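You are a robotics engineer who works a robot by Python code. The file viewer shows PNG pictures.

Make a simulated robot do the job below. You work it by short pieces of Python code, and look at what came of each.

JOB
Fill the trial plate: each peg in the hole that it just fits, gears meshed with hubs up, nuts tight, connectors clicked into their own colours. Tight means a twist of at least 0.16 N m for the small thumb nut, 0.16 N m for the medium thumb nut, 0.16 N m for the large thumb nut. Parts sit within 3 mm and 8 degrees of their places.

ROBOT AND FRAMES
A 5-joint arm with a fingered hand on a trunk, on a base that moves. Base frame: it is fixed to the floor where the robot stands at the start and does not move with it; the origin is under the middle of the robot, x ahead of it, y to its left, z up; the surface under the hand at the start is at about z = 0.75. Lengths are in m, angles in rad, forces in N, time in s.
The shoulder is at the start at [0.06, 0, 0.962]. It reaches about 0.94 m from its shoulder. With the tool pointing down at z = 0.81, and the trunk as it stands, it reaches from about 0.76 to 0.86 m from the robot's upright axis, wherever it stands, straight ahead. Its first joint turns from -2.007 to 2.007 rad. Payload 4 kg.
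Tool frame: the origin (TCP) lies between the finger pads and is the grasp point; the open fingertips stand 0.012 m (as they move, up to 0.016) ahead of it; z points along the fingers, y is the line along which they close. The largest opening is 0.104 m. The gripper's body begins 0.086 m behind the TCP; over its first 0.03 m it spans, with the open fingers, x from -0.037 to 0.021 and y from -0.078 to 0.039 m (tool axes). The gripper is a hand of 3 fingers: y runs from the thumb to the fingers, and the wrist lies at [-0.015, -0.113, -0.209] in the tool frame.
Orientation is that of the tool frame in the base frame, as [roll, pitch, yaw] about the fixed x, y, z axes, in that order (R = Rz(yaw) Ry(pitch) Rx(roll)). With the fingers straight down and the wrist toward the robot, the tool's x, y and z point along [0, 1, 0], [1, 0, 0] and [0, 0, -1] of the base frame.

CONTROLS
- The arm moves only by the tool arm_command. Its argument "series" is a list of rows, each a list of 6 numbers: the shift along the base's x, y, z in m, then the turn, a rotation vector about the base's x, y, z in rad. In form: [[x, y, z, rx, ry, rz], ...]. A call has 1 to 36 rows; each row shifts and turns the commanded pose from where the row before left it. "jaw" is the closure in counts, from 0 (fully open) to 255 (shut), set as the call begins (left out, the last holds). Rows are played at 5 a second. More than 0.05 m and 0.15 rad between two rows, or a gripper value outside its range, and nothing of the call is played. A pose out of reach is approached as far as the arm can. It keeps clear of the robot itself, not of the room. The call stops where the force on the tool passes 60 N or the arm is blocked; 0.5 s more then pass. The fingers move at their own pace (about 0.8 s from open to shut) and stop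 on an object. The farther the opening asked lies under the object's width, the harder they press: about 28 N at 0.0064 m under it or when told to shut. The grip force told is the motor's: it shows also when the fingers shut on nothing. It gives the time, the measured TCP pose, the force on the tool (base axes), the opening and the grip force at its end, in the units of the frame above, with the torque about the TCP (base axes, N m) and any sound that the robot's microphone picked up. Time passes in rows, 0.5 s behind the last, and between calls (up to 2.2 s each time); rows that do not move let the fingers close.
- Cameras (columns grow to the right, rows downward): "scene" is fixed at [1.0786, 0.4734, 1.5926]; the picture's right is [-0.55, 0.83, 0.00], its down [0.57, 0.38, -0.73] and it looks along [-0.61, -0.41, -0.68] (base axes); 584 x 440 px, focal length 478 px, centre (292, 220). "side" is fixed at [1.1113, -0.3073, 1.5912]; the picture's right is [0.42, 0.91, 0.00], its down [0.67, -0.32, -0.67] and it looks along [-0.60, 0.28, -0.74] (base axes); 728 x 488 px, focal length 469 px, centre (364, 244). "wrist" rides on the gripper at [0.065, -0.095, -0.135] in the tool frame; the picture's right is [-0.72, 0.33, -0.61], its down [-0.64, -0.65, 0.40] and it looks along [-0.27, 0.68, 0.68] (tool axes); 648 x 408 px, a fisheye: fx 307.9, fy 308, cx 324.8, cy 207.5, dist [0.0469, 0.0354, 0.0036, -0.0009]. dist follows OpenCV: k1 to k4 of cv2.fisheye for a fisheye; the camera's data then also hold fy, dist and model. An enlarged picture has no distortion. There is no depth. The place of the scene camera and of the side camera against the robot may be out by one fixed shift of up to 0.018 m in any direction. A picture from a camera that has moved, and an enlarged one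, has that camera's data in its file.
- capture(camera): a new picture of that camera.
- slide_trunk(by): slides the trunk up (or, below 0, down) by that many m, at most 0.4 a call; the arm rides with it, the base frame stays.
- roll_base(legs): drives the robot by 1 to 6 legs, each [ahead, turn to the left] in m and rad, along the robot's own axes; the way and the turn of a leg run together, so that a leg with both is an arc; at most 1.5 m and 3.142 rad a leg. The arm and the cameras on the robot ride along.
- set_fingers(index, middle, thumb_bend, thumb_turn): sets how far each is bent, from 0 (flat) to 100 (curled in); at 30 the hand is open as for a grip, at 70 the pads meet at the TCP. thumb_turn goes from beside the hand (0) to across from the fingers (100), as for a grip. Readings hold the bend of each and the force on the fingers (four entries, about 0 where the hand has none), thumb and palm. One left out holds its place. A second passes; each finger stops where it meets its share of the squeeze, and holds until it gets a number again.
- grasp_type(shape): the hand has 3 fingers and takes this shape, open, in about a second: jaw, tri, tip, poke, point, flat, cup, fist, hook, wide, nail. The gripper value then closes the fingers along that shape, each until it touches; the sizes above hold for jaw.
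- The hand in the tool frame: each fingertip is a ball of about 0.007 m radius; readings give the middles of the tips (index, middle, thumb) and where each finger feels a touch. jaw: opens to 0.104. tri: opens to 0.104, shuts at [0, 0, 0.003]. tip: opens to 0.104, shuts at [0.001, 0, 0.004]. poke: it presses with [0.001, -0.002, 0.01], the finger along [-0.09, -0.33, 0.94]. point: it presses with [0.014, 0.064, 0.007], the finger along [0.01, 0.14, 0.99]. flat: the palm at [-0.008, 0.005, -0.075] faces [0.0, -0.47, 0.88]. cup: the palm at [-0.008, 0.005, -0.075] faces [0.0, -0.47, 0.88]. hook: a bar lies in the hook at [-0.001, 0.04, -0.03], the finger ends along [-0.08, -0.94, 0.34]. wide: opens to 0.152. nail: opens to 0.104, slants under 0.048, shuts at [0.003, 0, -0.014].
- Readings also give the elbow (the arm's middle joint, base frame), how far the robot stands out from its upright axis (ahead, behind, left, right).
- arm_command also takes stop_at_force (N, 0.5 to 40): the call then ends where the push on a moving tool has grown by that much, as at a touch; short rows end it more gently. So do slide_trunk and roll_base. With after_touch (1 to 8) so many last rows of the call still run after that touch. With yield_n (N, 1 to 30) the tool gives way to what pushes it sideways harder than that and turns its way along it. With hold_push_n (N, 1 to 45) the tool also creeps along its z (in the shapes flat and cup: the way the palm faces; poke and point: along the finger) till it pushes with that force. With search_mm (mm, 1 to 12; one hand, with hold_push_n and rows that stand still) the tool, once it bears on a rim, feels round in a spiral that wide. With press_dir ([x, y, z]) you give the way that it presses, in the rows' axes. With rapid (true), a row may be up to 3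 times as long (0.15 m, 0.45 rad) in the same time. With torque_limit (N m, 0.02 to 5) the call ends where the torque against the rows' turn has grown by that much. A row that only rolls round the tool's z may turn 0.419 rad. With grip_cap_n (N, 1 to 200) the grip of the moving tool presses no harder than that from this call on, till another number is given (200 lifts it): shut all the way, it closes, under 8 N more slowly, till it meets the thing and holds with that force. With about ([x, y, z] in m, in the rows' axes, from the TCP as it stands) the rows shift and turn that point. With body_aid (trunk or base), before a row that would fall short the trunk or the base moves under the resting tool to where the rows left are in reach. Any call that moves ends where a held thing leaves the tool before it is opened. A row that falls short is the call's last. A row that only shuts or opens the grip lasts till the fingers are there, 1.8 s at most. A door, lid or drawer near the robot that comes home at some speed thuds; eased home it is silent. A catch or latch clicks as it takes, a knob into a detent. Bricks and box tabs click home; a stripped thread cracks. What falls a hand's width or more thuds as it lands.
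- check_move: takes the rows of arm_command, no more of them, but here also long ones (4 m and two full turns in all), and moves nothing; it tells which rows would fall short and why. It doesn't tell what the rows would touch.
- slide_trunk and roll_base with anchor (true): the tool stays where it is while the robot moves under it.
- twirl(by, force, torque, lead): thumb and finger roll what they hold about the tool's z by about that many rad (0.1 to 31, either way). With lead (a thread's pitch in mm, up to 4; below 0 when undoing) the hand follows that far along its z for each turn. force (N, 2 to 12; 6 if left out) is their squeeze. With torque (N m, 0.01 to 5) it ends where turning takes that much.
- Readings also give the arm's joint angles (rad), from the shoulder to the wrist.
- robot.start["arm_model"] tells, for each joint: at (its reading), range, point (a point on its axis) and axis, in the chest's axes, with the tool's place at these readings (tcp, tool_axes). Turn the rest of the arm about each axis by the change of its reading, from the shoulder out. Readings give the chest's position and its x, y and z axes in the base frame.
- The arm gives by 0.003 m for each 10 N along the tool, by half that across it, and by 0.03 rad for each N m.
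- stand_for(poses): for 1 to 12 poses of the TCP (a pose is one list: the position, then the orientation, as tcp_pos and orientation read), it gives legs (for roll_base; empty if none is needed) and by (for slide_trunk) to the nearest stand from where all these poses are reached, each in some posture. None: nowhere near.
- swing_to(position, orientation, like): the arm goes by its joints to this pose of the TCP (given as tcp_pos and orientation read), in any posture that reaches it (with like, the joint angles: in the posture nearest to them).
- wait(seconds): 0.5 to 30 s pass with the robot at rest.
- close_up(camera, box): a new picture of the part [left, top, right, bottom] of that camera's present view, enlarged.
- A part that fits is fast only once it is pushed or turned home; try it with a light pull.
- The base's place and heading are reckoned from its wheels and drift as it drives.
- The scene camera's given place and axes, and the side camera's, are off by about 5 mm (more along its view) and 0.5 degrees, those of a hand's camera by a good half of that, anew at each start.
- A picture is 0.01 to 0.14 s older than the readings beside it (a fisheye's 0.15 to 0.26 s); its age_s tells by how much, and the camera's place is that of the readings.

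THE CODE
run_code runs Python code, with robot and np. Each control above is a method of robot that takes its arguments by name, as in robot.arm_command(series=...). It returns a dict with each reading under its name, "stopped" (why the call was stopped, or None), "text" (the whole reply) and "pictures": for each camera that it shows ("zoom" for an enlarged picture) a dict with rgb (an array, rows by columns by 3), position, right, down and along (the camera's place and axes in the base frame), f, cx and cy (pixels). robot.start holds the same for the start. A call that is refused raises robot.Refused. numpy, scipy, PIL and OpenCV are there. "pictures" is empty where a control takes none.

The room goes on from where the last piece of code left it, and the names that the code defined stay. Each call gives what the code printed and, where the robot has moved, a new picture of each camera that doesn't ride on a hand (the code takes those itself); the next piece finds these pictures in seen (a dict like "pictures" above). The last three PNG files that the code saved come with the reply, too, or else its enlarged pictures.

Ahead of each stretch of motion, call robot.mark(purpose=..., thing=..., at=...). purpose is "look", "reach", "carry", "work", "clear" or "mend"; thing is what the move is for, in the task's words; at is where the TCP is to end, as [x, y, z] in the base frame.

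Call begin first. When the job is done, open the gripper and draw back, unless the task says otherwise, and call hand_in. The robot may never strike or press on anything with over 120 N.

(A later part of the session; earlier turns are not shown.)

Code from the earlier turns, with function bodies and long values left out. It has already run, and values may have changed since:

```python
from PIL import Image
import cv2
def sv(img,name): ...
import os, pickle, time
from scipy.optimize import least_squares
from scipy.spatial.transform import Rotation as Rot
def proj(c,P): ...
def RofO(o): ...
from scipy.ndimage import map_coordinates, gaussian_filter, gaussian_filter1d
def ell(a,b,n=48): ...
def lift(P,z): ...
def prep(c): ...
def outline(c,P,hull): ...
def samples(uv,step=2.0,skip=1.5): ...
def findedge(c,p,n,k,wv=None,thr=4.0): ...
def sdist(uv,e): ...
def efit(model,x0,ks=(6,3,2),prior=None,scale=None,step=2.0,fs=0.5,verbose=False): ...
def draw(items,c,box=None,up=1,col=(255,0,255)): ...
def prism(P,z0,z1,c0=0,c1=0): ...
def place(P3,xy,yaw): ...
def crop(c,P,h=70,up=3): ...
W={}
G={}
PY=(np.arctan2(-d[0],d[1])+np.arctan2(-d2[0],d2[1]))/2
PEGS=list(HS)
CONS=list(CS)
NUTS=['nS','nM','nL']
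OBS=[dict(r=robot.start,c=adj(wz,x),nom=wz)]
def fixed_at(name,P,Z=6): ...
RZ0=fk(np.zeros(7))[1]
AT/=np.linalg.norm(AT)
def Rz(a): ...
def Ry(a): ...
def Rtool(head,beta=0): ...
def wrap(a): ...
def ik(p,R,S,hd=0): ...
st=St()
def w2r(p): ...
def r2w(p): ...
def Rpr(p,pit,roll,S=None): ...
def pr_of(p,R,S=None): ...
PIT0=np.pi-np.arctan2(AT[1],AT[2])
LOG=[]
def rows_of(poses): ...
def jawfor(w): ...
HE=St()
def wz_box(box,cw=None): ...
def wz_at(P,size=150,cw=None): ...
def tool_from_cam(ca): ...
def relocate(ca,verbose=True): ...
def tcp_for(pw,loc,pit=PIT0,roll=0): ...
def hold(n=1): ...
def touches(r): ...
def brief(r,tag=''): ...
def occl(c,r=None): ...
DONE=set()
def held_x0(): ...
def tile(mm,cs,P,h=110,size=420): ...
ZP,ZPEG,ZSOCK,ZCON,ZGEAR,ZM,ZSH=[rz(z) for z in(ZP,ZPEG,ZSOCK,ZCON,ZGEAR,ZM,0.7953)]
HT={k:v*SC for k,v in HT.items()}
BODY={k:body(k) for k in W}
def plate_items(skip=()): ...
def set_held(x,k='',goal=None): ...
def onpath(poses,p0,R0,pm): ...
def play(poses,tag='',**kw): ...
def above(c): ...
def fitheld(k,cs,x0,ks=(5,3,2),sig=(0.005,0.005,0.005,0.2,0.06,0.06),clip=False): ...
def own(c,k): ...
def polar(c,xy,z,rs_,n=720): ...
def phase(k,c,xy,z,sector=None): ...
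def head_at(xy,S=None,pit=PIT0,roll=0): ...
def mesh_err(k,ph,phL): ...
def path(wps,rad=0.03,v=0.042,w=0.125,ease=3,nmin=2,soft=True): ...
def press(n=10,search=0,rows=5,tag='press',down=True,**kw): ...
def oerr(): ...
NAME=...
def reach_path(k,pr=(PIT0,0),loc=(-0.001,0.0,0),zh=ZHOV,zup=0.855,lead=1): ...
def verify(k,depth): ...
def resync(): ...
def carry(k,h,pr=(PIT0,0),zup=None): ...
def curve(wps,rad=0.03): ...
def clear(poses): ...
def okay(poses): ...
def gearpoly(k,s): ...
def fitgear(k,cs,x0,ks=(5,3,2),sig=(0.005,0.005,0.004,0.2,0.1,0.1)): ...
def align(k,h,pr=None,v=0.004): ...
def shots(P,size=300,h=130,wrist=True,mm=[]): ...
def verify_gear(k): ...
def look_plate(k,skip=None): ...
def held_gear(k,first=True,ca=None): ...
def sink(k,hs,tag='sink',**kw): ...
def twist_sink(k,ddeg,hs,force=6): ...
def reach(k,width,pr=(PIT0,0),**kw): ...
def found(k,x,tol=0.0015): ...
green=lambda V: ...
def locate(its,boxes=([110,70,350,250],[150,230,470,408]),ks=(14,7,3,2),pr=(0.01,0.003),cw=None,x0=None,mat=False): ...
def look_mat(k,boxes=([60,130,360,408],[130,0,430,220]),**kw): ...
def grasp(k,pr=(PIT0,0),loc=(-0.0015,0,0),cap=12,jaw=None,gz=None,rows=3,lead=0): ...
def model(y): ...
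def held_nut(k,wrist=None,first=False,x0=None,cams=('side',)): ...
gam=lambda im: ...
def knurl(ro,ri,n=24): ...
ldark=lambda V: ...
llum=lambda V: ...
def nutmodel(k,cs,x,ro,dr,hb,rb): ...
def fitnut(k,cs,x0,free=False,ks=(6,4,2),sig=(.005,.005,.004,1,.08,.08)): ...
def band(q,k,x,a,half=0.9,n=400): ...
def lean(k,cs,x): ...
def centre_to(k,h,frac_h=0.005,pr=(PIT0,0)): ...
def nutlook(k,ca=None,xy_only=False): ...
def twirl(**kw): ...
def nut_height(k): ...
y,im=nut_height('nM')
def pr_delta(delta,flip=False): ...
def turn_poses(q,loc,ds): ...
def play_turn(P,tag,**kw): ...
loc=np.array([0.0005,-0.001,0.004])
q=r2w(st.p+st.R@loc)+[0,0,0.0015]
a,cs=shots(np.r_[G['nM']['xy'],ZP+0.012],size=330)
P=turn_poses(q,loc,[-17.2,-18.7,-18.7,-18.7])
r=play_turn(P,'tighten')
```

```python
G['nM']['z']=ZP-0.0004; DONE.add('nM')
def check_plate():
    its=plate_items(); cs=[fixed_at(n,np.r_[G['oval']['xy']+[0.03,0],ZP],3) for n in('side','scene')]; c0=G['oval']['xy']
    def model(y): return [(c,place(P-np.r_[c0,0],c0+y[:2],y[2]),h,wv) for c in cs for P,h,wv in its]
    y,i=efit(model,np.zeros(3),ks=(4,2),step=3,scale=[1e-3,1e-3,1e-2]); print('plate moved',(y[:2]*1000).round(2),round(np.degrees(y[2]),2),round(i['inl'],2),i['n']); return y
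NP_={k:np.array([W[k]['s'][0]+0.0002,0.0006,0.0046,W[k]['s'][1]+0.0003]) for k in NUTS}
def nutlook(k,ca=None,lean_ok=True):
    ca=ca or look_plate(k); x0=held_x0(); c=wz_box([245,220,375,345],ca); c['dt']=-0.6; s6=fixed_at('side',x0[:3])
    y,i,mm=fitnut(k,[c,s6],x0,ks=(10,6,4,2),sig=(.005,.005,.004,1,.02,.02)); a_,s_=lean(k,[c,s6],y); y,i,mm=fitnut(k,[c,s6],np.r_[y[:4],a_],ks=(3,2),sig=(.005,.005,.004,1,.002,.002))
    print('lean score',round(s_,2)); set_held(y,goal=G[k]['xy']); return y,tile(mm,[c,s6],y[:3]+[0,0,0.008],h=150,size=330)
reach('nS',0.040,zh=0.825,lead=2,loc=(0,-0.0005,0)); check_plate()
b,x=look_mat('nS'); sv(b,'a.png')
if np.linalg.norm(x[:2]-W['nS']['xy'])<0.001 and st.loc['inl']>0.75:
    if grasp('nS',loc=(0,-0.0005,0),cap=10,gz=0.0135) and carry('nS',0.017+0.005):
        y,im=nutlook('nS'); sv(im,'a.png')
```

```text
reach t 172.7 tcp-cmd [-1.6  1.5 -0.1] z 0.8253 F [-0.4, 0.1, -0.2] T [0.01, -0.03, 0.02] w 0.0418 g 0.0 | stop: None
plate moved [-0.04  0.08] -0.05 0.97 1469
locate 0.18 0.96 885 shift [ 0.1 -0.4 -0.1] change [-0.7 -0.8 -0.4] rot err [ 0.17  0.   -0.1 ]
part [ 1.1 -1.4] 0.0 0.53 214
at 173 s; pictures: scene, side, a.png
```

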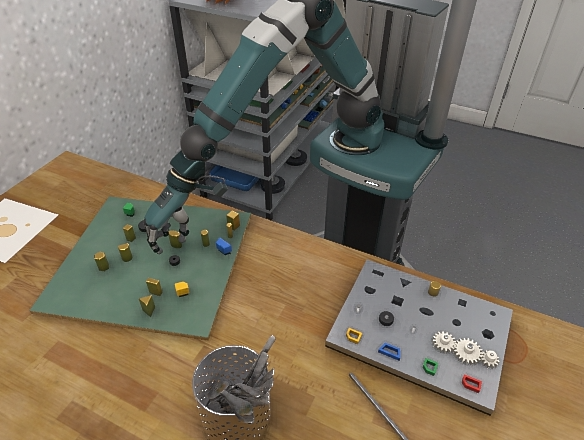

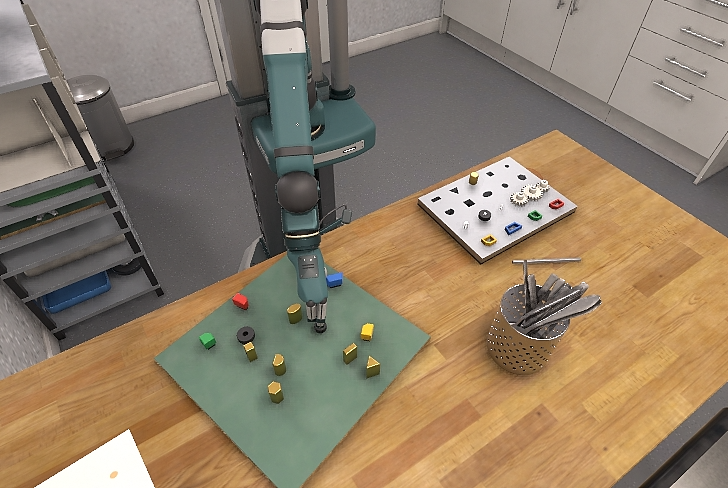

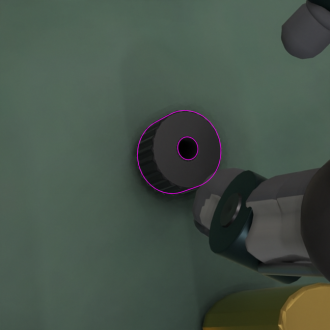

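```python
k='nS'; ca=OBS[-1]['c']; Pw=np.r_[W[k]['xy'],ZM+0.01]; cs=[wz_at(Pw,70,ca)]+[fixed_at(n,Pw) for n in('side','scene')]
def model(y):
    return [(q,P,hh,ldark) for q in cs for P,hh in((lift(ell(y[4],y[4])+y[:2],y[2]),False),(place(prism(ell(y[5],y[5]),y[3],y[2]),y[:2],0),True))]
y0=np.r_[W[k]['xy'],ZM+HT[k],ZM+0.004,0.0036,0.0122]
y,i=efit(model,y0,ks=(6,4,2),scale=1e-3,prior=lambda y:(y-y0)/0.003); print((y[:2]-W[k]['xy'])*1000,(y[2:4]-ZM)*1000,y[4:]*1000,i['med'],i['inl'])
sv(tile(model(y),cs,Pw,h=130,size=330),'a.png')
```

```text
[-0.0095 -0.0529] [15.3723  5.1091] [ 3.3012 12.0417] 0.6571892970320028 0.6794478527607362
at 173 s; pictures: a.png
```

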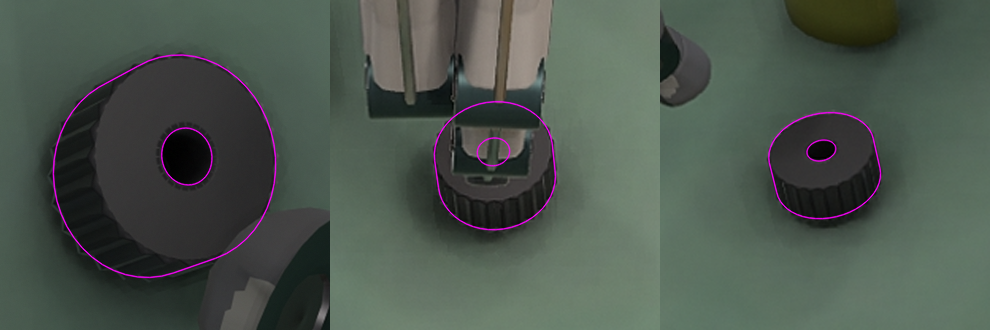

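```python
def efit(model,x0,ks=(6,3,2),prior=None,scale=None,step=2.0,fs=0.5,verbose=False):
    x=np.array(x0,float)
    for k in ks:
        E=[]; s_=max(fs,k/5)
        for it in model(x):
            c,P,h,wv=it[:4]
            p,n=samples(outline(c,P,h),step)
            if len(it)>4 and it[4] is not None and len(p):
                m=it[4](p,n); p,n=p[m],n[m]
            E.append(findedge(c,p,n,k,wv) if len(p) else np.zeros((0,2)))
        def raw(x): return np.concatenate([np.zeros(0)]+[sdist(outline(it[0],it[1],it[2]),e) for it,e in zip(model(x),E) if len(e)])
        def f(x):
            r=raw(x); r=np.sign(r)*s_*np.sqrt(np.log1p((r/s_)**2))
            return r if prior is None else np.r_[r,prior(x)]
        x=least_squares(f,x,x_scale=scale if scale is not None else 'jac',max_nfev=20).x
    r=raw(x)
    if not len(r): r=np.array([9.])
    return x,dict(med=float(np.median(np.abs(r))),n=len(r),E=E,inl=float(np.mean(np.abs(r)<1)))
for q in NUTS: BODY[q]=[(lift(ell(W[q]['s'][1],W[q]['s'][1]),HT[q]),False,ldark),(prism(ell(W[q]['s'][0],W[q]['s'][0]),0.0046,HT[q]),True,ldark)]
if grasp('nS',loc=(0,-0.0005,0),cap=10,gz=0.0135) and carry('nS',0.017+0.005):
    y,im=nutlook('nS'); sv(im,'a.png')
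```

```text
down t 173.9 tcp-cmd [-2.   1.6 -1.2] z 0.7723 F [-0.1, 0.2, 0.1] T [0.03, 0.01, -0.06] w 0.0418 g 0.1 | stop: None
close t 176.2 tcp-cmd [-2.2  1.6 -1.2] z 0.7723 F [0.5, -0.3, 0.2] T [0.04, 0.01, 0.0] w 0.0204 g 9.8 | stop: None
    mean force: [0.33, -0.17, 0.55] / touch: [[0.0012, 0.0111, 0.0031], -, [-0.0003, -0.0144, 0.0028]]
   tips [[0.0008, 0.0147, 0.004], [-0.0085, -0.0039, -0.0552], [0.0002, -0.019, 0.0028]] ff [9.2, 0.0, 0.0, 0.0, 9.1, 0.1] bend [64.0, 98.0, 61.0, 100.0]
held [ 0.  -0.5 13.5] tilt [0. 0.] yaw 0.0 
carry t 180.2 tcp-cmd [-0.4  0.6  0.8] z 0.8098 F [-0.7, -0.1, -0.9] T [0.03, -0.02, 0.0] w 0.0181 g 9.9 | stop: None
    touch: [[0.0001, 0.0122, 0.0032], -, [-0.0004, -0.0126, 0.0029]]
   tips [[-0.0008, 0.0159, 0.0045], [-0.0082, -0.0032, -0.0589], [0.0011, -0.0177, 0.0037]] ff [8.8, 0.0, 0.0, 0.0, 8.8, 0.0] bend [62.0, 100.0, 62.0, 100.0]
locate 0.42 0.9 1800 shift [ 1.1 -1.   0.3] change [ 1.1 -0.6  0.3] rot err [-0.06  0.31 -0.03]
fit 0.6 0.75 252 fit 0.67 0.63 247 lean score -1.88
held [-0.2 -0.9 13. ] tilt [-1.   2.1] yaw 61.7 ('off', array([-1.3,  0.2]), 'h', np.float64(22.1))
at 180 s; pictures: scene, side, a.png
```

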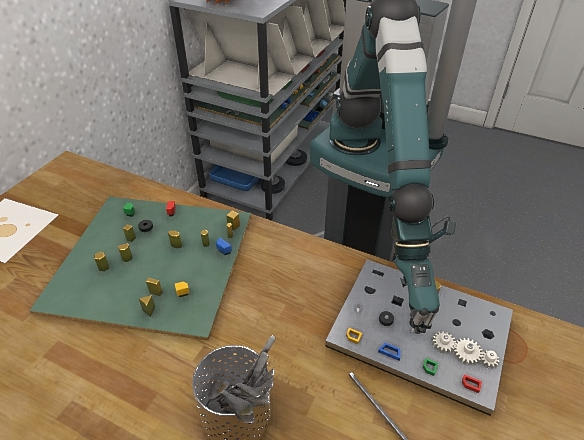

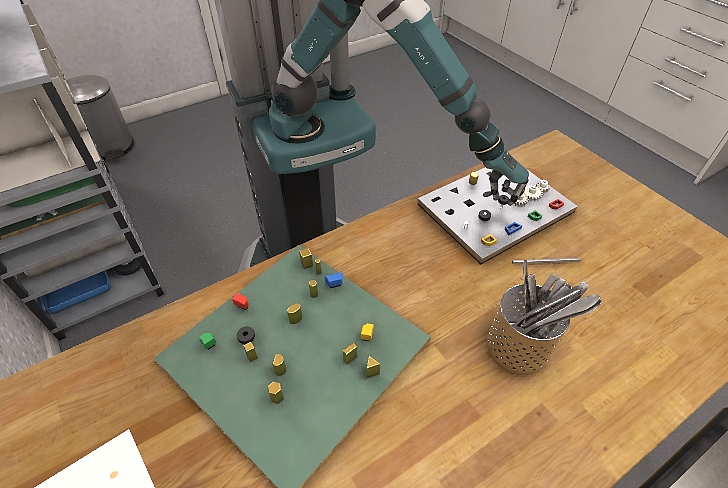

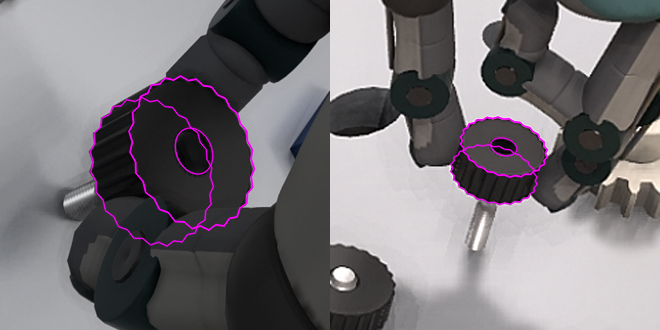

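```python
k='nS'; robot.mark(purpose='work',thing=NAME[k],at=list(st.p-[0,0,0.022]))
p,R=centre_to(k,0.0185)
r=play(path([(p,PIT0,0)],v=0.002,w=0.03,ease=1,soft=False),'centre')
r=press(4,rows=11); touches(r)
y,im=nutlook(k); sv(im,'a.png')
```

```text
move [ 1.1 -0.3 -3.6]
centre t 181.2 tcp-cmd [-1.1 -0.6 -0.6] z 0.8048 F [-0.7, -0.1, -0.9] T [0.01, 0.01, 0.0] w 0.0178 g 10.4 | stop: None
    touch: [[0.0004, 0.0118, 0.0039], -, [-0.0001, -0.0118, 0.0033]]
press t 183.7 tcp-cmd [ -0.7   0.2 -15.6] z 0.7898 F [2.7, 0.2, 0.4] T [0.03, -0.03, -0.03] w 0.0171 g 9.8 | stop: None
    mean force: [0.73, 0.26, 0.26] / touch: [[0.0004, 0.0118, 0.0044], -, [-0.0009, -0.0124, 0.0022]]
   foot at 2.9
   tips [[-0.0008, 0.0159, 0.0045], [-0.0082, -0.0032, -0.0589], [-0.0001, -0.0183, 0.0021]] ff [10.4, 0.1, 0.0, 0.0, 8.4, 0.0] bend [62.0, 100.0, 62.0, 100.0]
locate 0.42 0.89 1879 shift [ 1.8 -1.9 -0.5] change [ 0.6 -0.9 -0.8] rot err [0.06 0.3  0.02]
fit 0.61 0.69 216 fit 0.66 0.71 189 lean score -1.87
held [-1.8 -0.1 14.5] tilt [-1.5 -2.4] yaw 63.0 ('off', array([0.8, 0.2]), 'h', np.float64(2.2))
at 184 s; pictures: scene, side, a.png
```

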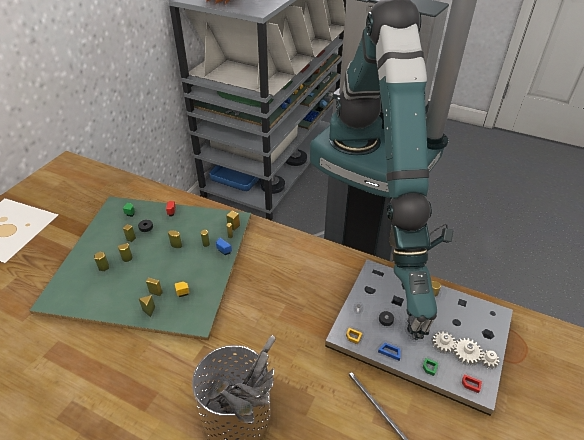

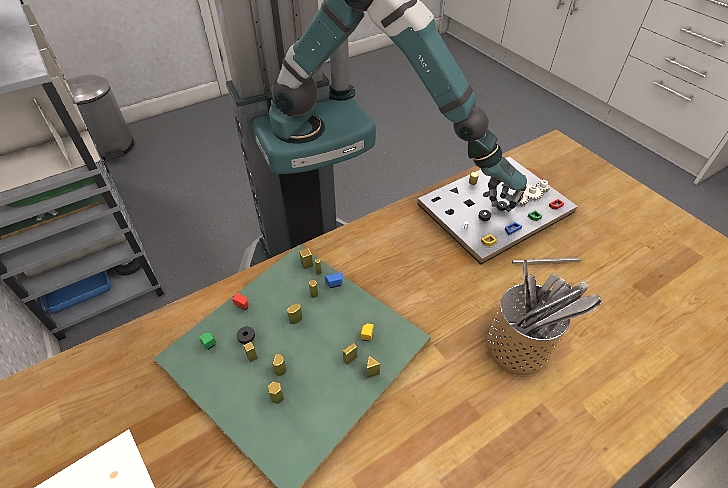

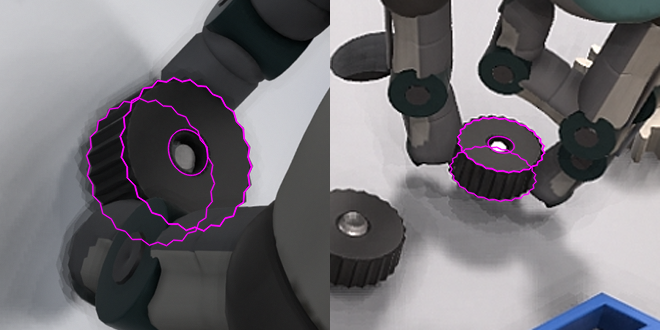

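```python
r=twirl(by=20,force=8,torque=0.21,lead=1.0)
st.p[2]=r['tcp_pos'][2]
y,im=nut_height('nS'); sv(im,'a.png')
```

```text
twirl t 228.6 tcp-cmd [ 0.2  1.8 -2.4] z 0.7874 F [0.8, -0.4, 4.4] T [0.08, -0.09, -0.03] w 0.0157 g 9.3 | stop: the wrist has no room to roll
    mean force: [0.75, 0.12, 4.27] / touch: [[0.0011, 0.0135, 0.0065], -, [0.0006, -0.0133, 0.0037]] / fingers rolled: 14.451 / strokes: 20 / stopped: the wrist has no room to roll
   tips [[0.0002, 0.0159, 0.005], [-0.0086, -0.0032, -0.058], [-0.0001, -0.0183, 0.0021]] ff [14.6, 0.1, 0.1, 0.1, 9.9, 0.0] bend [62.0, 100.0, 63.0, 100.0]
   ori err [ 0.13  0.29 -0.3 ]
locate 0.43 0.89 1885 shift [ 1.1 -1.5  1.1] change [-0.7  0.4  1.6] rot err [ 0.16  0.13 -0.02]
fit 0.51 0.71 180 held [-0.5 -1.1 13.1] tilt [0.1 0.2] yaw -5.9 ('off', array([-0.,  0.]), 'h', np.float64(-0.5))
at 229 s; pictures: scene, side, a.png
```

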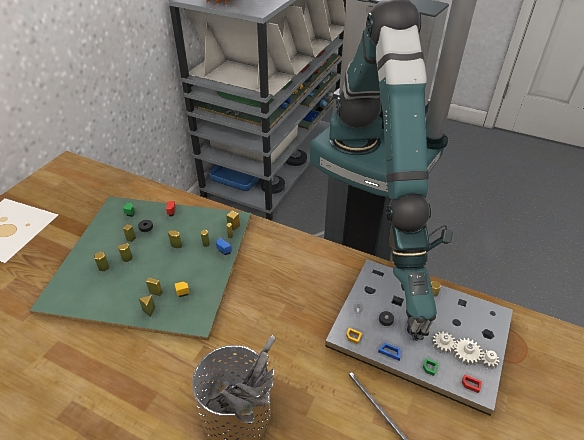

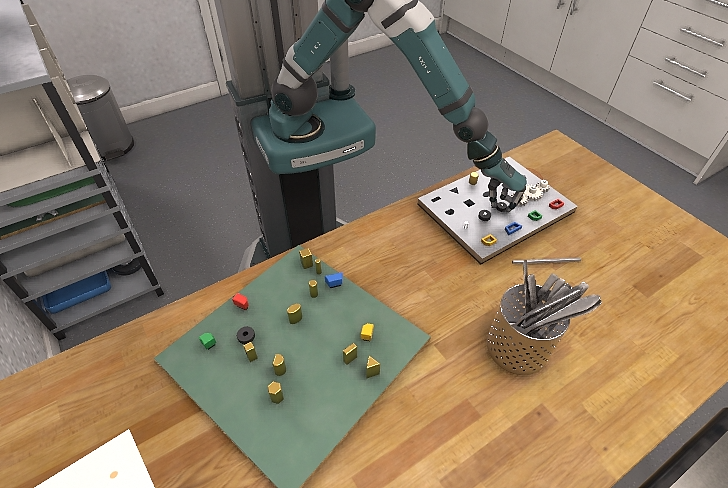

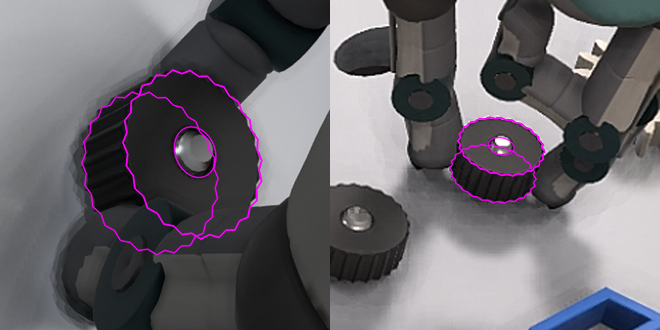

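```python
def tighten(k,lim=0.2,dz=0.0015):
    global q,loc
    loc=np.array([0.0,-0.004,0.004]); q=r2w(st.p+st.R@loc)+[0,0,dz]
    r=play([(st.p+[0,0,dz],st.R)]*3,'squeeze',jaw=255,grip_cap_n=26); touches(r)
    P=turn_poses(q,loc,np.arange(-2,-30.1,-2))
    if okay(P): return play_turn(P,'tighten',torque_limit=lim)
r=tighten('nS',0.2)
a,cs=shots(np.r_[G['nS']['xy'],ZP+0.012],size=300); sv(a,'a.png')
```

```text
squeeze t 229.4 tcp-cmd [-0.3  2.  -1.3] z 0.7876 F [-0.1, -0.4, -1.3] T [0.01, -0.03, -0.02] w 0.0142 g 25.9 | stop: None
    mean force: [0.09, -0.06, -1.22] / touch: [[0.0004, 0.0117, 0.004], -, [-0.0003, -0.0124, 0.0024]]
   tips [[0.0011, 0.0151, 0.0031], [-0.0089, -0.0013, -0.0576], [-0.0012, -0.0173, 0.0038]] ff [25.9, 0.0, 0.0, 0.0, 26.5, 0.1] bend [63.0, 100.0, 63.0, 100.0]
tighten t 232.4 tcp-cmd [-3.   5.6 -1.8] z 0.787 F [-0.3, 8.2, -0.7] T [0.09, -0.09, 0.07] w 0.0143 g 25.6 | stop: stopped in row 9: the torque grew by the amount asked; the commanded pose is now the measured one
    touch: [[0.0002, 0.0107, 0.0038], -, [0.0019, -0.0109, 0.0019]] / stopped in row 9: the torque grew by the amount asked; the commanded pose is now the measured one
   tips [[0.0011, 0.0151, 0.0031], [-0.0088, -0.0019, -0.0588], [0.0054, -0.0153, 0.0014]] ff [22.0, 0.0, 0.1, 0.0, 17.7, 0.1] bend [63.0, 100.0, 63.0, 99.0]
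   heading -17.9 ori err [0.21 0.18 0.2 ]
at 232 s; pictures: scene, side, a.png
```

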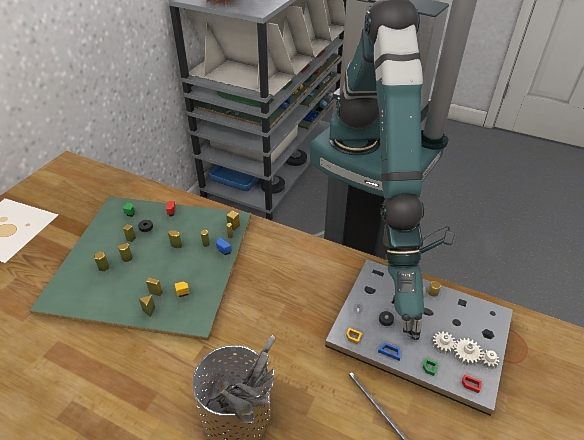

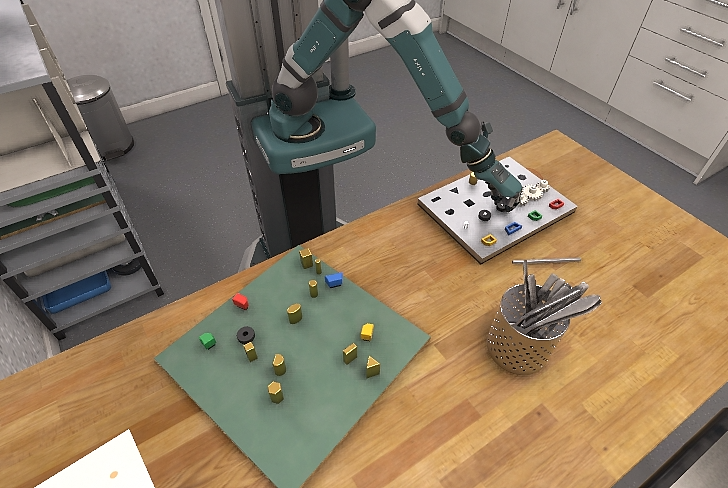

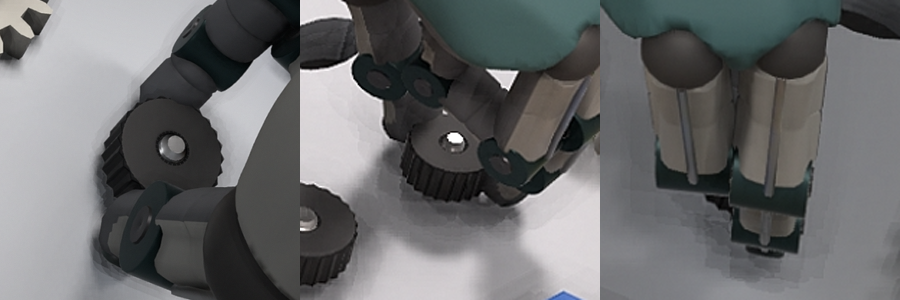

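```python
print('joints',st.r['joint angles'],'ik',ik(st.p,st.R,st.S), 'chest',st.r['chest position'])
ca=locate(plate_items(skip=['nS'])); pw,Rw=tool_from_cam(ca); print((w2r(pw)-st.p)*1000)
print('stud in tool',Rw.T@(np.r_[G['nS']['xy'],ZP+0.0095]-pw)*1000)
for tag,r,p,R in LOG[-3:]: print(tag,r['tcp_pos'],p,r['joint angles'],r['chest position'],r['robot x, y, heading'])
sv(np.hstack([cv2.resize(draw(st.dbg[0],q_),(450,450)) for q_ in st.dbg[1]]),'a.png')
```

```text
joints [-0.67, 0.482, 0.0, 1.998, 0.0, -0.021, 0.377] ik [-0.6579  0.476   0.      2.0013  0.     -0.0154  0.3686] chest [-0.0004, 0.0008, 0.9617]
locate 0.35 0.88 2007 [-2.1777  2.9076 -1.1139]
stud in tool [-2.9564 -0.0849  2.8077]
twirl [0.4881, 0.3705, 0.7874] [0.4879 0.3687 0.7898] [-0.686, 0.494, 0.0, 1.944, 0.0, 0.059, 0.009] [-0.0006, 0.001, 0.961] [0.0025, 0.0001, -0.003]
squeeze [0.4876, 0.3707, 0.7876] [0.4879 0.3687 0.7889] [-0.686, 0.492, 0.0, 1.943, 0.0, 0.066, 0.009] [-0.0004, 0.0013, 0.9609] [0.0025, 0.0001, -0.003]
tighten [0.4859, 0.3723, 0.787] [0.4889 0.3667 0.7888] [-0.67, 0.482, 0.0, 1.998, 0.0, -0.021, 0.377] [-0.0004, 0.0008, 0.9617] [0.0025, 0.0001, -0.003]
at 232 s; pictures: a.png
```

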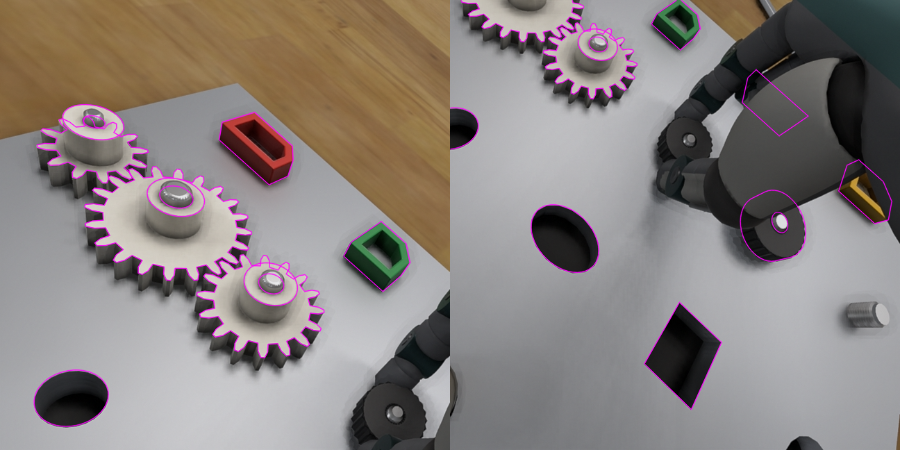

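```python
relocate(ca); k='nS'
robot.mark(purpose='mend',thing=NAME[k],at=list(w2r(np.r_[G[k]['xy'],ZP+0.0138])))
loc=np.array([0.0003,-0.0008,0.0035]); q=np.r_[G[k]['xy'],ZP+0.0102]
P=hold(2)+turn_poses(q,loc,[-14,-8,-2,3,6,7,7])
r=play_turn(P,'regrip',jaw=jawfor(0.032))
ca=locate(plate_items(skip=['nS'])); relocate(ca); pw,Rw=tool_from_cam(ca); print('stud in tool',Rw.T@(q-pw)*1000)
sv(wz_box([245,220,375,345],ca)['img'][::2,::2],'a.png')
```

```text
shift [ 3.2 -4.4  2.3] change [ 2.2 -2.9  1.1] rot err [ 0.2  -0.02  0.39]
regrip t 235.9 tcp-cmd [-0.6  2.7 -0.2] z 0.7894 F [-0.9, 0.3, -0.2] T [-0.04, 0.0, 0.04] w 0.033 g 0.0 | stop: None
   tips [[0.0002, 0.0238, 0.0048], [-0.0086, -0.0029, -0.0468], [0.0, -0.0242, 0.0033]] ff [0.1, 0.1, 0.0, 0.1, 0.1, 0.1] bend [57.0, 93.0, 57.0, 100.0]
   heading 7.6 ori err [-0.05  0.57  0.13]
locate 0.36 0.89 1840 shift [ 2.6 -3.1  2. ] change [-0.6  1.3 -0.3] rot err [-0.03  0.52  0.27]
stud in tool [ 1.6212 -0.2572  3.6488]
at 236 s; pictures: scene, side, a.png
```

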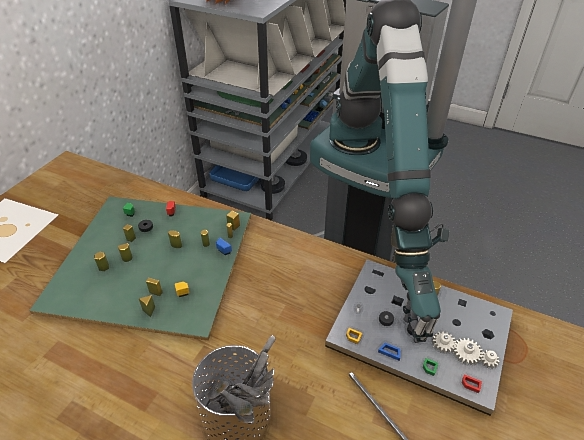

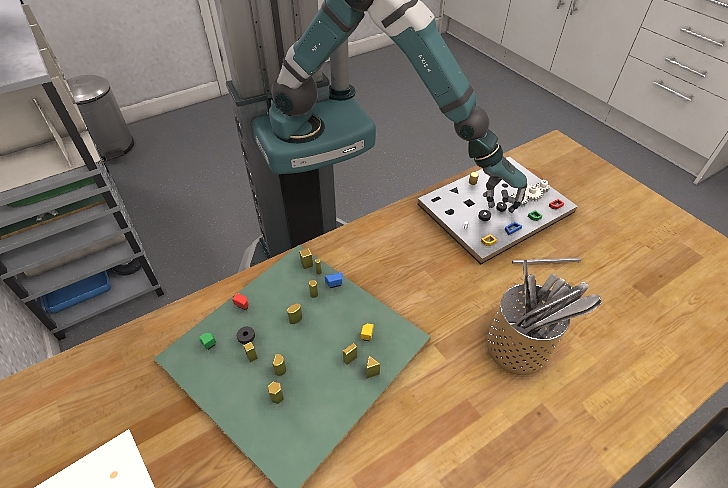

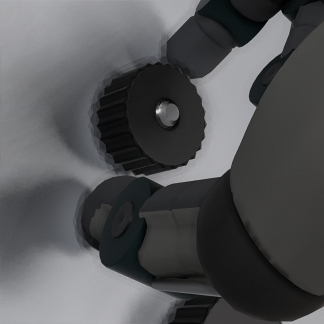

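```python
q=r2w(st.p+st.R@loc)
robot.mark(purpose='work',thing=NAME[k],at=list(st.p))
r=play(hold(5),'squeeze',jaw=255,grip_cap_n=26); touches(r)
P=turn_poses(q,loc,list(np.arange(5.5,-7.1,-1.4))+[-7.1,-7.1])
r=play_turn(P,'tighten')
sv(wz_box([245,220,375,345])['img'][::2,::2],'a.png')
```

```text
squeeze t 237.6 tcp-cmd [-0.5  3.1 -0.7] z 0.7889 F [0.4, 0.6, 0.8] T [0.03, 0.0, -0.02] w 0.0181 g 25.7 | stop: None
    mean force: [0.53, 0.31, 0.32] / touch: [[0.0001, 0.0119, 0.0046], -, [-0.0006, -0.0125, 0.0031]]
   tips [[0.0003, 0.0161, 0.0042], [-0.0096, -0.003, -0.0534], [0.0007, -0.0169, 0.0029]] ff [24.1, 0.0, 0.1, 0.1, 23.1, 0.1] bend [63.0, 98.0, 62.0, 100.0]
tighten t 239.9 tcp-cmd [-3.2  3.8  0.1] z 0.7896 F [-1.1, 2.4, -0.3] T [-0.01, -0.02, 0.13] w 0.0167 g 26.5 | stop: None
    touch: [[0.0002, 0.0123, 0.0038], -, [-0.0037, -0.0117, 0.0022]]
   tips [[0.0001, 0.0152, 0.0037], [-0.0082, -0.0022, -0.0586], [-0.0042, -0.0165, 0.0019]] ff [26.1, 0.0, 0.1, 0.0, 25.6, 0.1] bend [63.0, 100.0, 62.0, 100.0]
   heading -7.6 ori err [0.05 0.13 0.29]
at 240 s; pictures: scene, side, a.png
```

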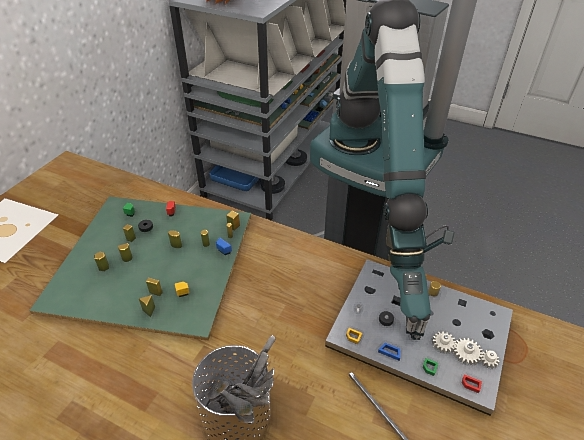

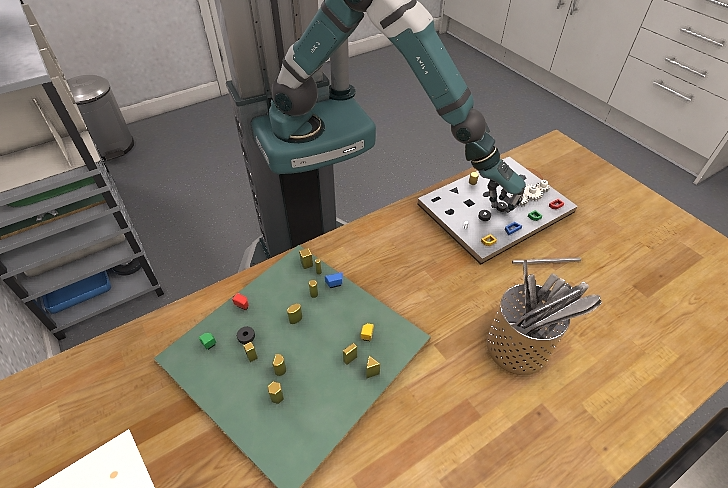

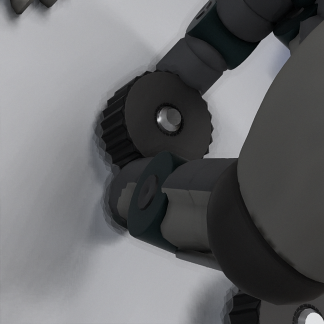

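```python
loc=np.array([0.0003,0.001,0.0035]); q=r2w(st.p+st.R@loc)
P=turn_poses(q,loc,[-8.5,-10,-11.5,-13,-13,-13])
r=play_turn(P,'tighten')
sv(wz_box([245,220,375,345])['img'][::2,::2],'a.png')
```

```text
tighten t 241.2 tcp-cmd [-2.1  1.1 -0.7] z 0.7888 F [2.5, -5.6, 0.1] T [0.02, -0.04, 0.11] w 0.0173 g 26.0 | stop: None
    mean force: [1.89, -5.06, -0.13] / touch: [[0.0012, 0.0123, 0.0038], -, [-0.0013, -0.0118, 0.0017]]
   tips [[0.0001, 0.0152, 0.0037], [-0.0082, -0.0022, -0.0586], [-0.0021, -0.0161, 0.0017]] ff [21.3, 0.0, 0.1, 0.0, 23.6, 0.0] bend [63.0, 100.0, 62.0, 100.0]
   heading -14.0 ori err [0.1  0.21 0.04]
at 241 s; pictures: scene, side, a.png
```

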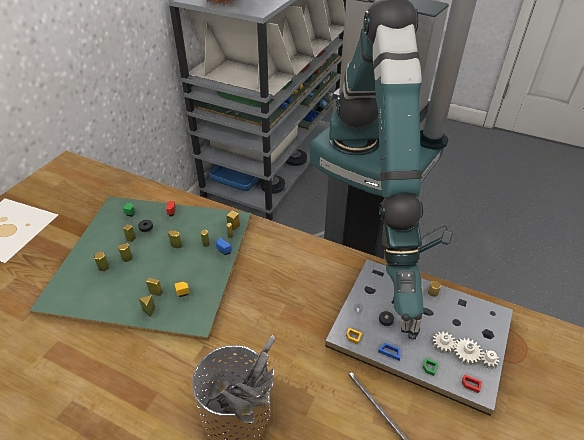

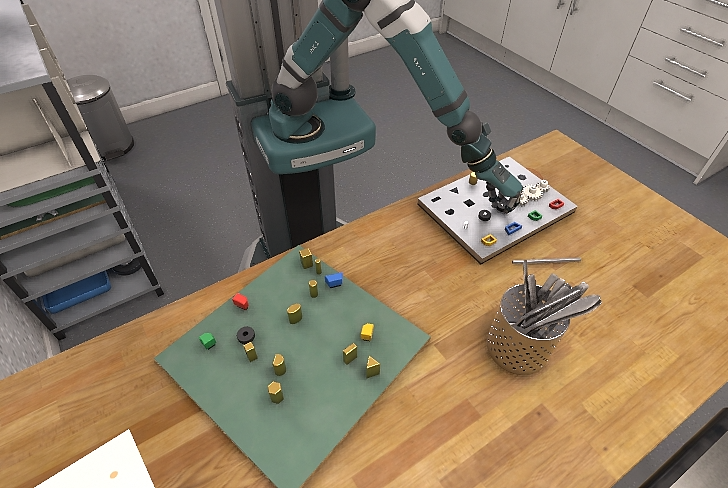

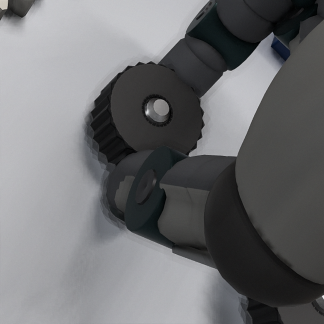

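```python
import glob
fs=sorted(glob.glob('pics/*zoom.png'),key=os.path.getmtime); print(fs[-6:])
cnow=wz_box([245,220,375,345]); ent=[l for l in LOG if l[0] in('regrip','tighten')][-3:]
def knurl_phase(c,k,xy,z0):
    t=np.radians(np.arange(0,360,0.5)); out=[]
    r=W[k]['s'][0]-0.00015; d=c['pos']-np.r_[xy,z0]; t0=np.arctan2(d[1],d[0])+c.get('dt',0); t=t0+np.linspace(-0.6,0.6,300)
    hs=z0+np.linspace(0.0065,0.0135,12); P=np.stack([xy[0]+np.tile(r*np.cos(t),(12,1)),xy[1]+np.tile(r*np.sin(t),(12,1)),np.tile(hs[:,None],(1,300))],-1)
    uv=proj(c,P)-0.5; V=np.log(map_coordinates(prep(c).mean(0),[uv[...,1],uv[...,0]],order=1)+3); v=V.mean(0); v=(v-gaussian_filter1d(v,30))*np.hanning(300)
    F=(v*np.exp(24j*t)).sum(); return np.degrees(np.angle(F))/24,abs(F),V
ims=[]
for f,(tag,r_,p_,R_) in zip(fs[-3:],ent):
    c=dict(cnow); c.pop('sm',None); c['img']=np.array(Image.open(f).convert('RGB')); Rw=Rz(-st.th)@R_; c['R']=HE.R@Rw.T; c['pos']=r2w(p_)+Rw@HE.p; c['dt']=-0.7
    def model(y):
        d=dict(c,pos=c['pos']+y); prep(c); d['sm']=c['sm']
        return [(d,P+np.r_[G['nS']['xy'],ZP-0.0004],h,wv,occl(d,r_)) for P,h,wv in BODY['nS']]
    y,i=efit(model,np.zeros(3),ks=(25,12,6,3),scale=1e-3,prior=lambda y:y/np.array([.003,.003,.0003])); c['pos']=c['pos']+y
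    ph,a,V=knurl_phase(c,'nS',G['nS']['xy'],ZP-0.0004); print(tag,y*1000,round(ph,1),round(a,2),i['inl']); ims.append(cv2.resize(draw(model(np.zeros(3)),c),(380,380)))
s6=fixed_at('side',np.r_[G['nS']['xy'],ZP]); print('side',knurl_phase(s6,'nS',G['nS']['xy'],ZP-0.0004)[:2])
sv(gam(np.hstack(ims)),'a.png')
```

```text
['pics/178_zoom.png', 'pics/086_zoom.png', 'pics/294_zoom.png', 'pics/149_zoom.png', 'pics/331_zoom.png', 'pics/031_zoom.png']
regrip [-0.5976 -3.5343  0.0447] 0.1 1.57 0.34782608695652173
tighten [ 0.3107 -0.8643  0.7238] -2.4 10.09 0.3159851301115242
tighten [0. 0. 0.] 3.5 0.18 0.0
side (np.float64(4.708086072120112), np.float64(13.556583637622628))
at 241 s; pictures: a.png
```

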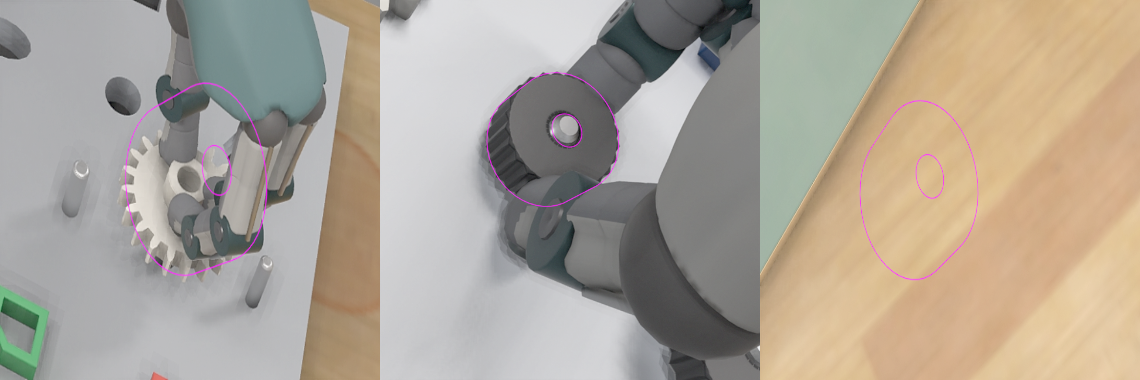

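```python
fs=sorted(glob.glob('pics/*zoom.png')); print(fs[-9:],[Image.open(f).size for f in fs[-9:]])
fw=[f for f in fs if Image.open(f).size==(648,648)]
def ph_of(f,r_,p_,R_):
    c=dict(cnow); c.pop('sm',None); c['img']=np.array(Image.open(f).convert('RGB')); Rw=Rz(-st.th)@R_; c['R']=HE.R@Rw.T; c['pos']=r2w(p_)+Rw@HE.p; c['dt']=-0.7; prep(c)
    def model(y):
        d=dict(c,pos=c['pos']+y)
        return [(d,P+np.r_[G['nS']['xy'],ZP-0.0004],h,wv,occl(d,r_)) for P,h,wv in BODY['nS']]
    y,i=efit(model,np.zeros(3),ks=(35,20,12,6,3),scale=1e-3,prior=lambda y:y/np.array([.003,.003,.0001])); c['pos']=c['pos']+y
    ph,a,V=knurl_phase(c,'nS',G['nS']['xy'],ZP-0.0004); print(f,y*1000,round(ph,1),round(a,2),round(i['inl'],2)); return cv2.resize(draw(model(np.zeros(3)),c),(330,330))
sv(gam(np.hstack([ph_of(f,*l[1:]) for f,l in zip(fw[-4:-1],ent)])),'a.png')
```

```text
['pics/319_zoom.png', 'pics/320_zoom.png', 'pics/322_zoom.png', 'pics/323_zoom.png', 'pics/324_zoom.png', 'pics/328_zoom.png', 'pics/331_zoom.png', 'pics/333_zoom.png', 'pics/334_zoom.png'] [(648, 648), (648, 648), (648, 648), (648, 648), (648, 648), (648, 648), (648, 648), (648, 648), (728, 488)]
pics/324_zoom.png [0.3003 0.0217 0.1463] 6.1 13.28 0.38
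pics/328_zoom.png [-0.2155  1.6708  0.0318] 7.0 15.02 0.39
pics/331_zoom.png [ 0.6745 -1.2905  0.0764] 7.3 13.5 0.36
at 241 s; pictures: a.png
```

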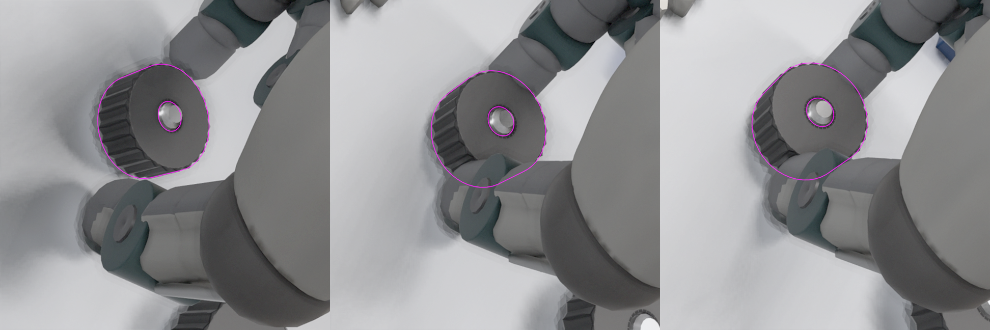

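```python
loc=np.array([0.0003,-0.0005,0.0035]); q=r2w(st.p+st.R@loc)
P=turn_poses(q,loc,[-16,-19.5,-23])
r=play_turn(P,'tighten')
s6=fixed_at('side',np.r_[G['nS']['xy'],ZP]); print('side',knurl_phase(s6,'nS',G['nS']['xy'],ZP-0.0004)[:2])
sv(np.hstack([wz_box([245,220,375,345])['img'][::2,::2],cv2.resize(crop(s6,np.r_[G['nS']['xy'],ZP+0.01],h=80,up=2),(324,324))]),'a.png')
```

```text
tighten t 242.2 tcp-cmd [-2.4  1.7 -0.6] z 0.7887 F [2.8, -6.8, 0.7] T [-0.02, 0.01, 0.2] w 0.0173 g 26.2 | stop: None
    touch: [[-0.0002, 0.0108, 0.0045], -, [-0.0022, -0.012, 0.0018]]
   tips [[0.0001, 0.0152, 0.0037], [-0.0082, -0.0022, -0.0586], [-0.0036, -0.0157, 0.0017]] ff [23.2, 0.0, 0.1, 0.0, 26.5, 0.0] bend [64.0, 100.0, 62.0, 100.0]
   heading -24.6 ori err [0.31 0.28 0.03]
side (np.float64(3.290613401252072), np.float64(13.469120492837188))
at 242 s; pictures: scene, side, a.png
```

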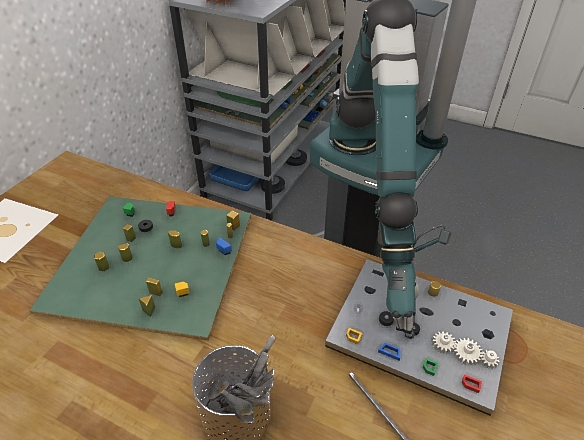

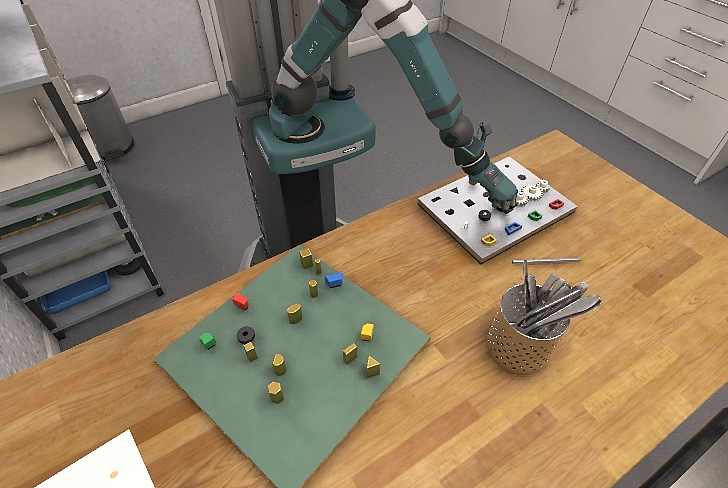

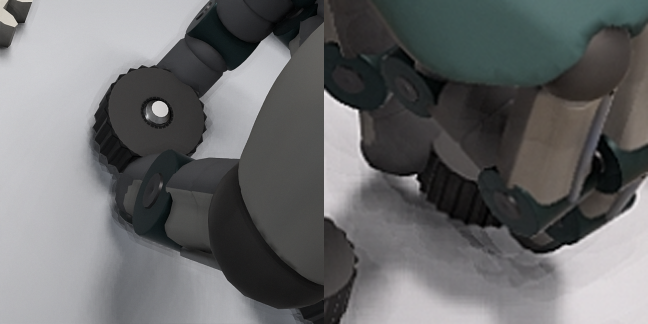

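```python
P=turn_poses(q,loc,[-25.5,-28.5])
r=play_turn(P,'tighten')
c=wz_box([245,220,375,345]); sv(c['img'][::3,::3],'a.png')
```

```text
tighten t 243.0 tcp-cmd [-1.8  1.7  0. ] z 0.7892 F [4.3, -8.5, -0.5] T [-0.07, -0.02, 0.25] w 0.0172 g 25.6 | stop: None
    touch: [[0.0004, 0.0124, 0.0043], -, [-0.0031, -0.0112, 0.0023]]
   tips [[0.0001, 0.0152, 0.0037], [-0.0082, -0.0022, -0.0586], [-0.0048, -0.0152, 0.0007]] ff [24.3, 0.0, 0.1, 0.0, 28.2, 0.0] bend [63.0, 100.0, 62.0, 100.0]
   heading -30.3 ori err [0.15 0.37 0.2 ]
at 243 s; pictures: scene, side, a.png
```

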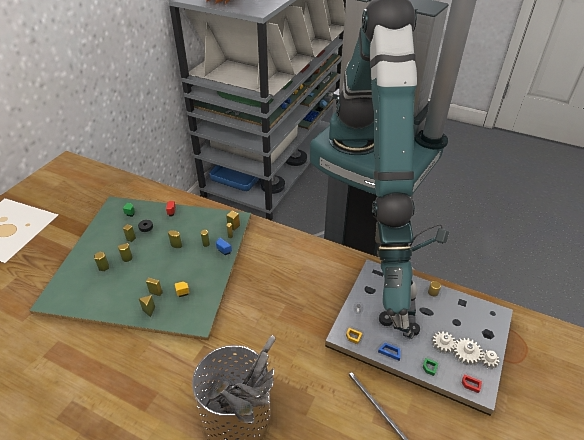

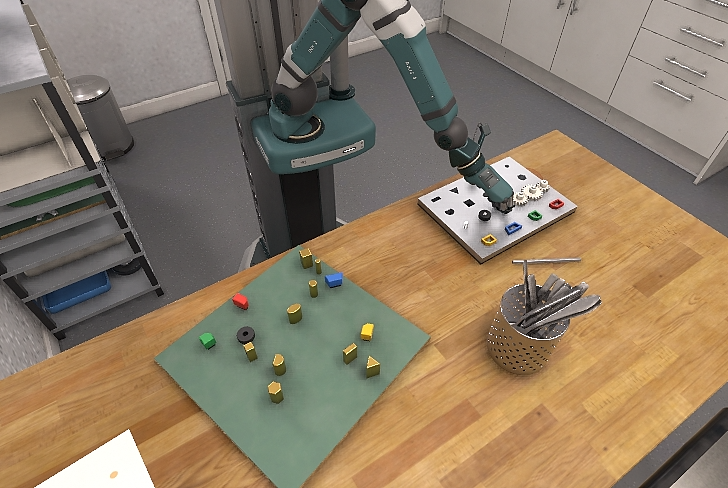

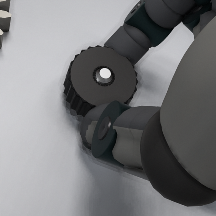

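```python
G['nS']['z']=ZP-0.0004; DONE.add('nS')
SYM={'hex':60,'tri':120,'sqS':90,'sqL':90,'rect':180,'oval':180,'D':360,'red':360,'green':360,'yellow':360,'blue':360}
LOC=np.array([0.0002,-0.0006,0.0035])
def heading(xy,delta,flip=False,S=None):
    pr=pr_delta(delta,flip); R=Rpr(np.r_[xy,0.8],*pr,S); return np.arctan2(R[1,1],R[0,1])-st.th
from scipy.optimize import brentq
def delta_for(xy,head,flip=False):
    return brentq(lambda d:wrap(heading(w2r(np.r_[xy,0.8])[:2],d,flip)-head),np.radians(-50),np.radians(50))
def plan(k,h0,h1):
    d0=delta_for(W[k]['xy'],np.radians(h0)); d1=delta_for(G[k]['xy'],np.radians(h1))
    e=np.degrees(heading(W[k]['xy'],d1))-h0
    print(k,'start',round(np.degrees(d0),1),'end',round(np.degrees(d1),1),'turn on mat',round(e,1),'final yaw',round((np.degrees(W[k]['yaw']-PY)+h1-h0+SYM[k]/2)%SYM[k]-SYM[k]/2,1))
    return d0,d1
yw=lambda k:np.degrees(W[k]['yaw']); py=np.degrees(PY)
PL={'hex':plan('hex',yw('hex')-60,py+60),'sqS':plan('sqS',yw('sqS')-6,py+90-6),'sqL':plan('sqL',yw('sqL'),py),'rect':plan('rect',yw('rect'),py),'oval':plan('oval',yw('oval'),py),'tri':plan('tri',yw('tri')-180,py+60)}
GH={**{k:0.033 for k in PEGS},**{k:0.0215 for k in CONS}}   # height of the pinch over the foot
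def reach2(k,width,delta,zh=0.83,lead=1,flip=False,zup=0.858,xy=None):
    pr=pr_delta(delta,flip); tgt=tcp_for(np.r_[W[k]['xy'] if xy is None else xy,ZM+GH[k]],LOC,*pr); hv=np.r_[tgt[:2],zh+st.t[2]]; pr0=pr_of(st.p,st.R)
    P=hold(lead)+path([(np.r_[st.p[:2],zup],)+pr0,(np.r_[hv[:2],zup],)+tuple(pr),(hv,)+tuple(pr)],rad=[(0.025,0.06),(0.08,0.02)],v=0.046); P+=P[-1:]
    if not okay(P): raise RuntimeError('path')
    robot.mark(purpose='reach',thing=NAME[k],at=list(tgt))
    r=play(P,'reach',jaw=jawfor(width)); resync(); return r
reach2('hex',0.036,PL['hex'][0],lead=2); check_plate()
b,x=look_mat('hex'); sv(b,'a.png')
```

```text
hex start -14.8 end 13.7 turn on mat 30.4 final yaw 0.0
sqS start 27.6 end 35.8 turn on mat 9.0 final yaw 0.0
sqL start 18.0 end -27.6 turn on mat -49.9 final yaw 0.0
rect start 26.5 end -23.8 turn on mat -53.4 final yaw 0.0
oval start 33.7 end -33.4 turn on mat -72.0 final yaw 0.0
tri start 4.7 end 24.1 turn on mat 20.9 final yaw 0.0
reach t 248.8 tcp-cmd [-2.   2.3  0.3] z 0.8323 F [0.2, 0.0, -0.4] T [-0.02, 0.02, -0.01] w 0.0361 g 0.1 | stop: None
plate moved [-0.05  0.07] -0.06 0.96 1554
locate 0.13 0.98 261 shift [ 1.8 -0.9  0.9] change [-0.9  2.3 -1.1] rot err [-0.03 -0.09  0.15]
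part [0.1 0.1] 0.5 0.99 187
at 249 s; pictures: scene, side, a.png
```

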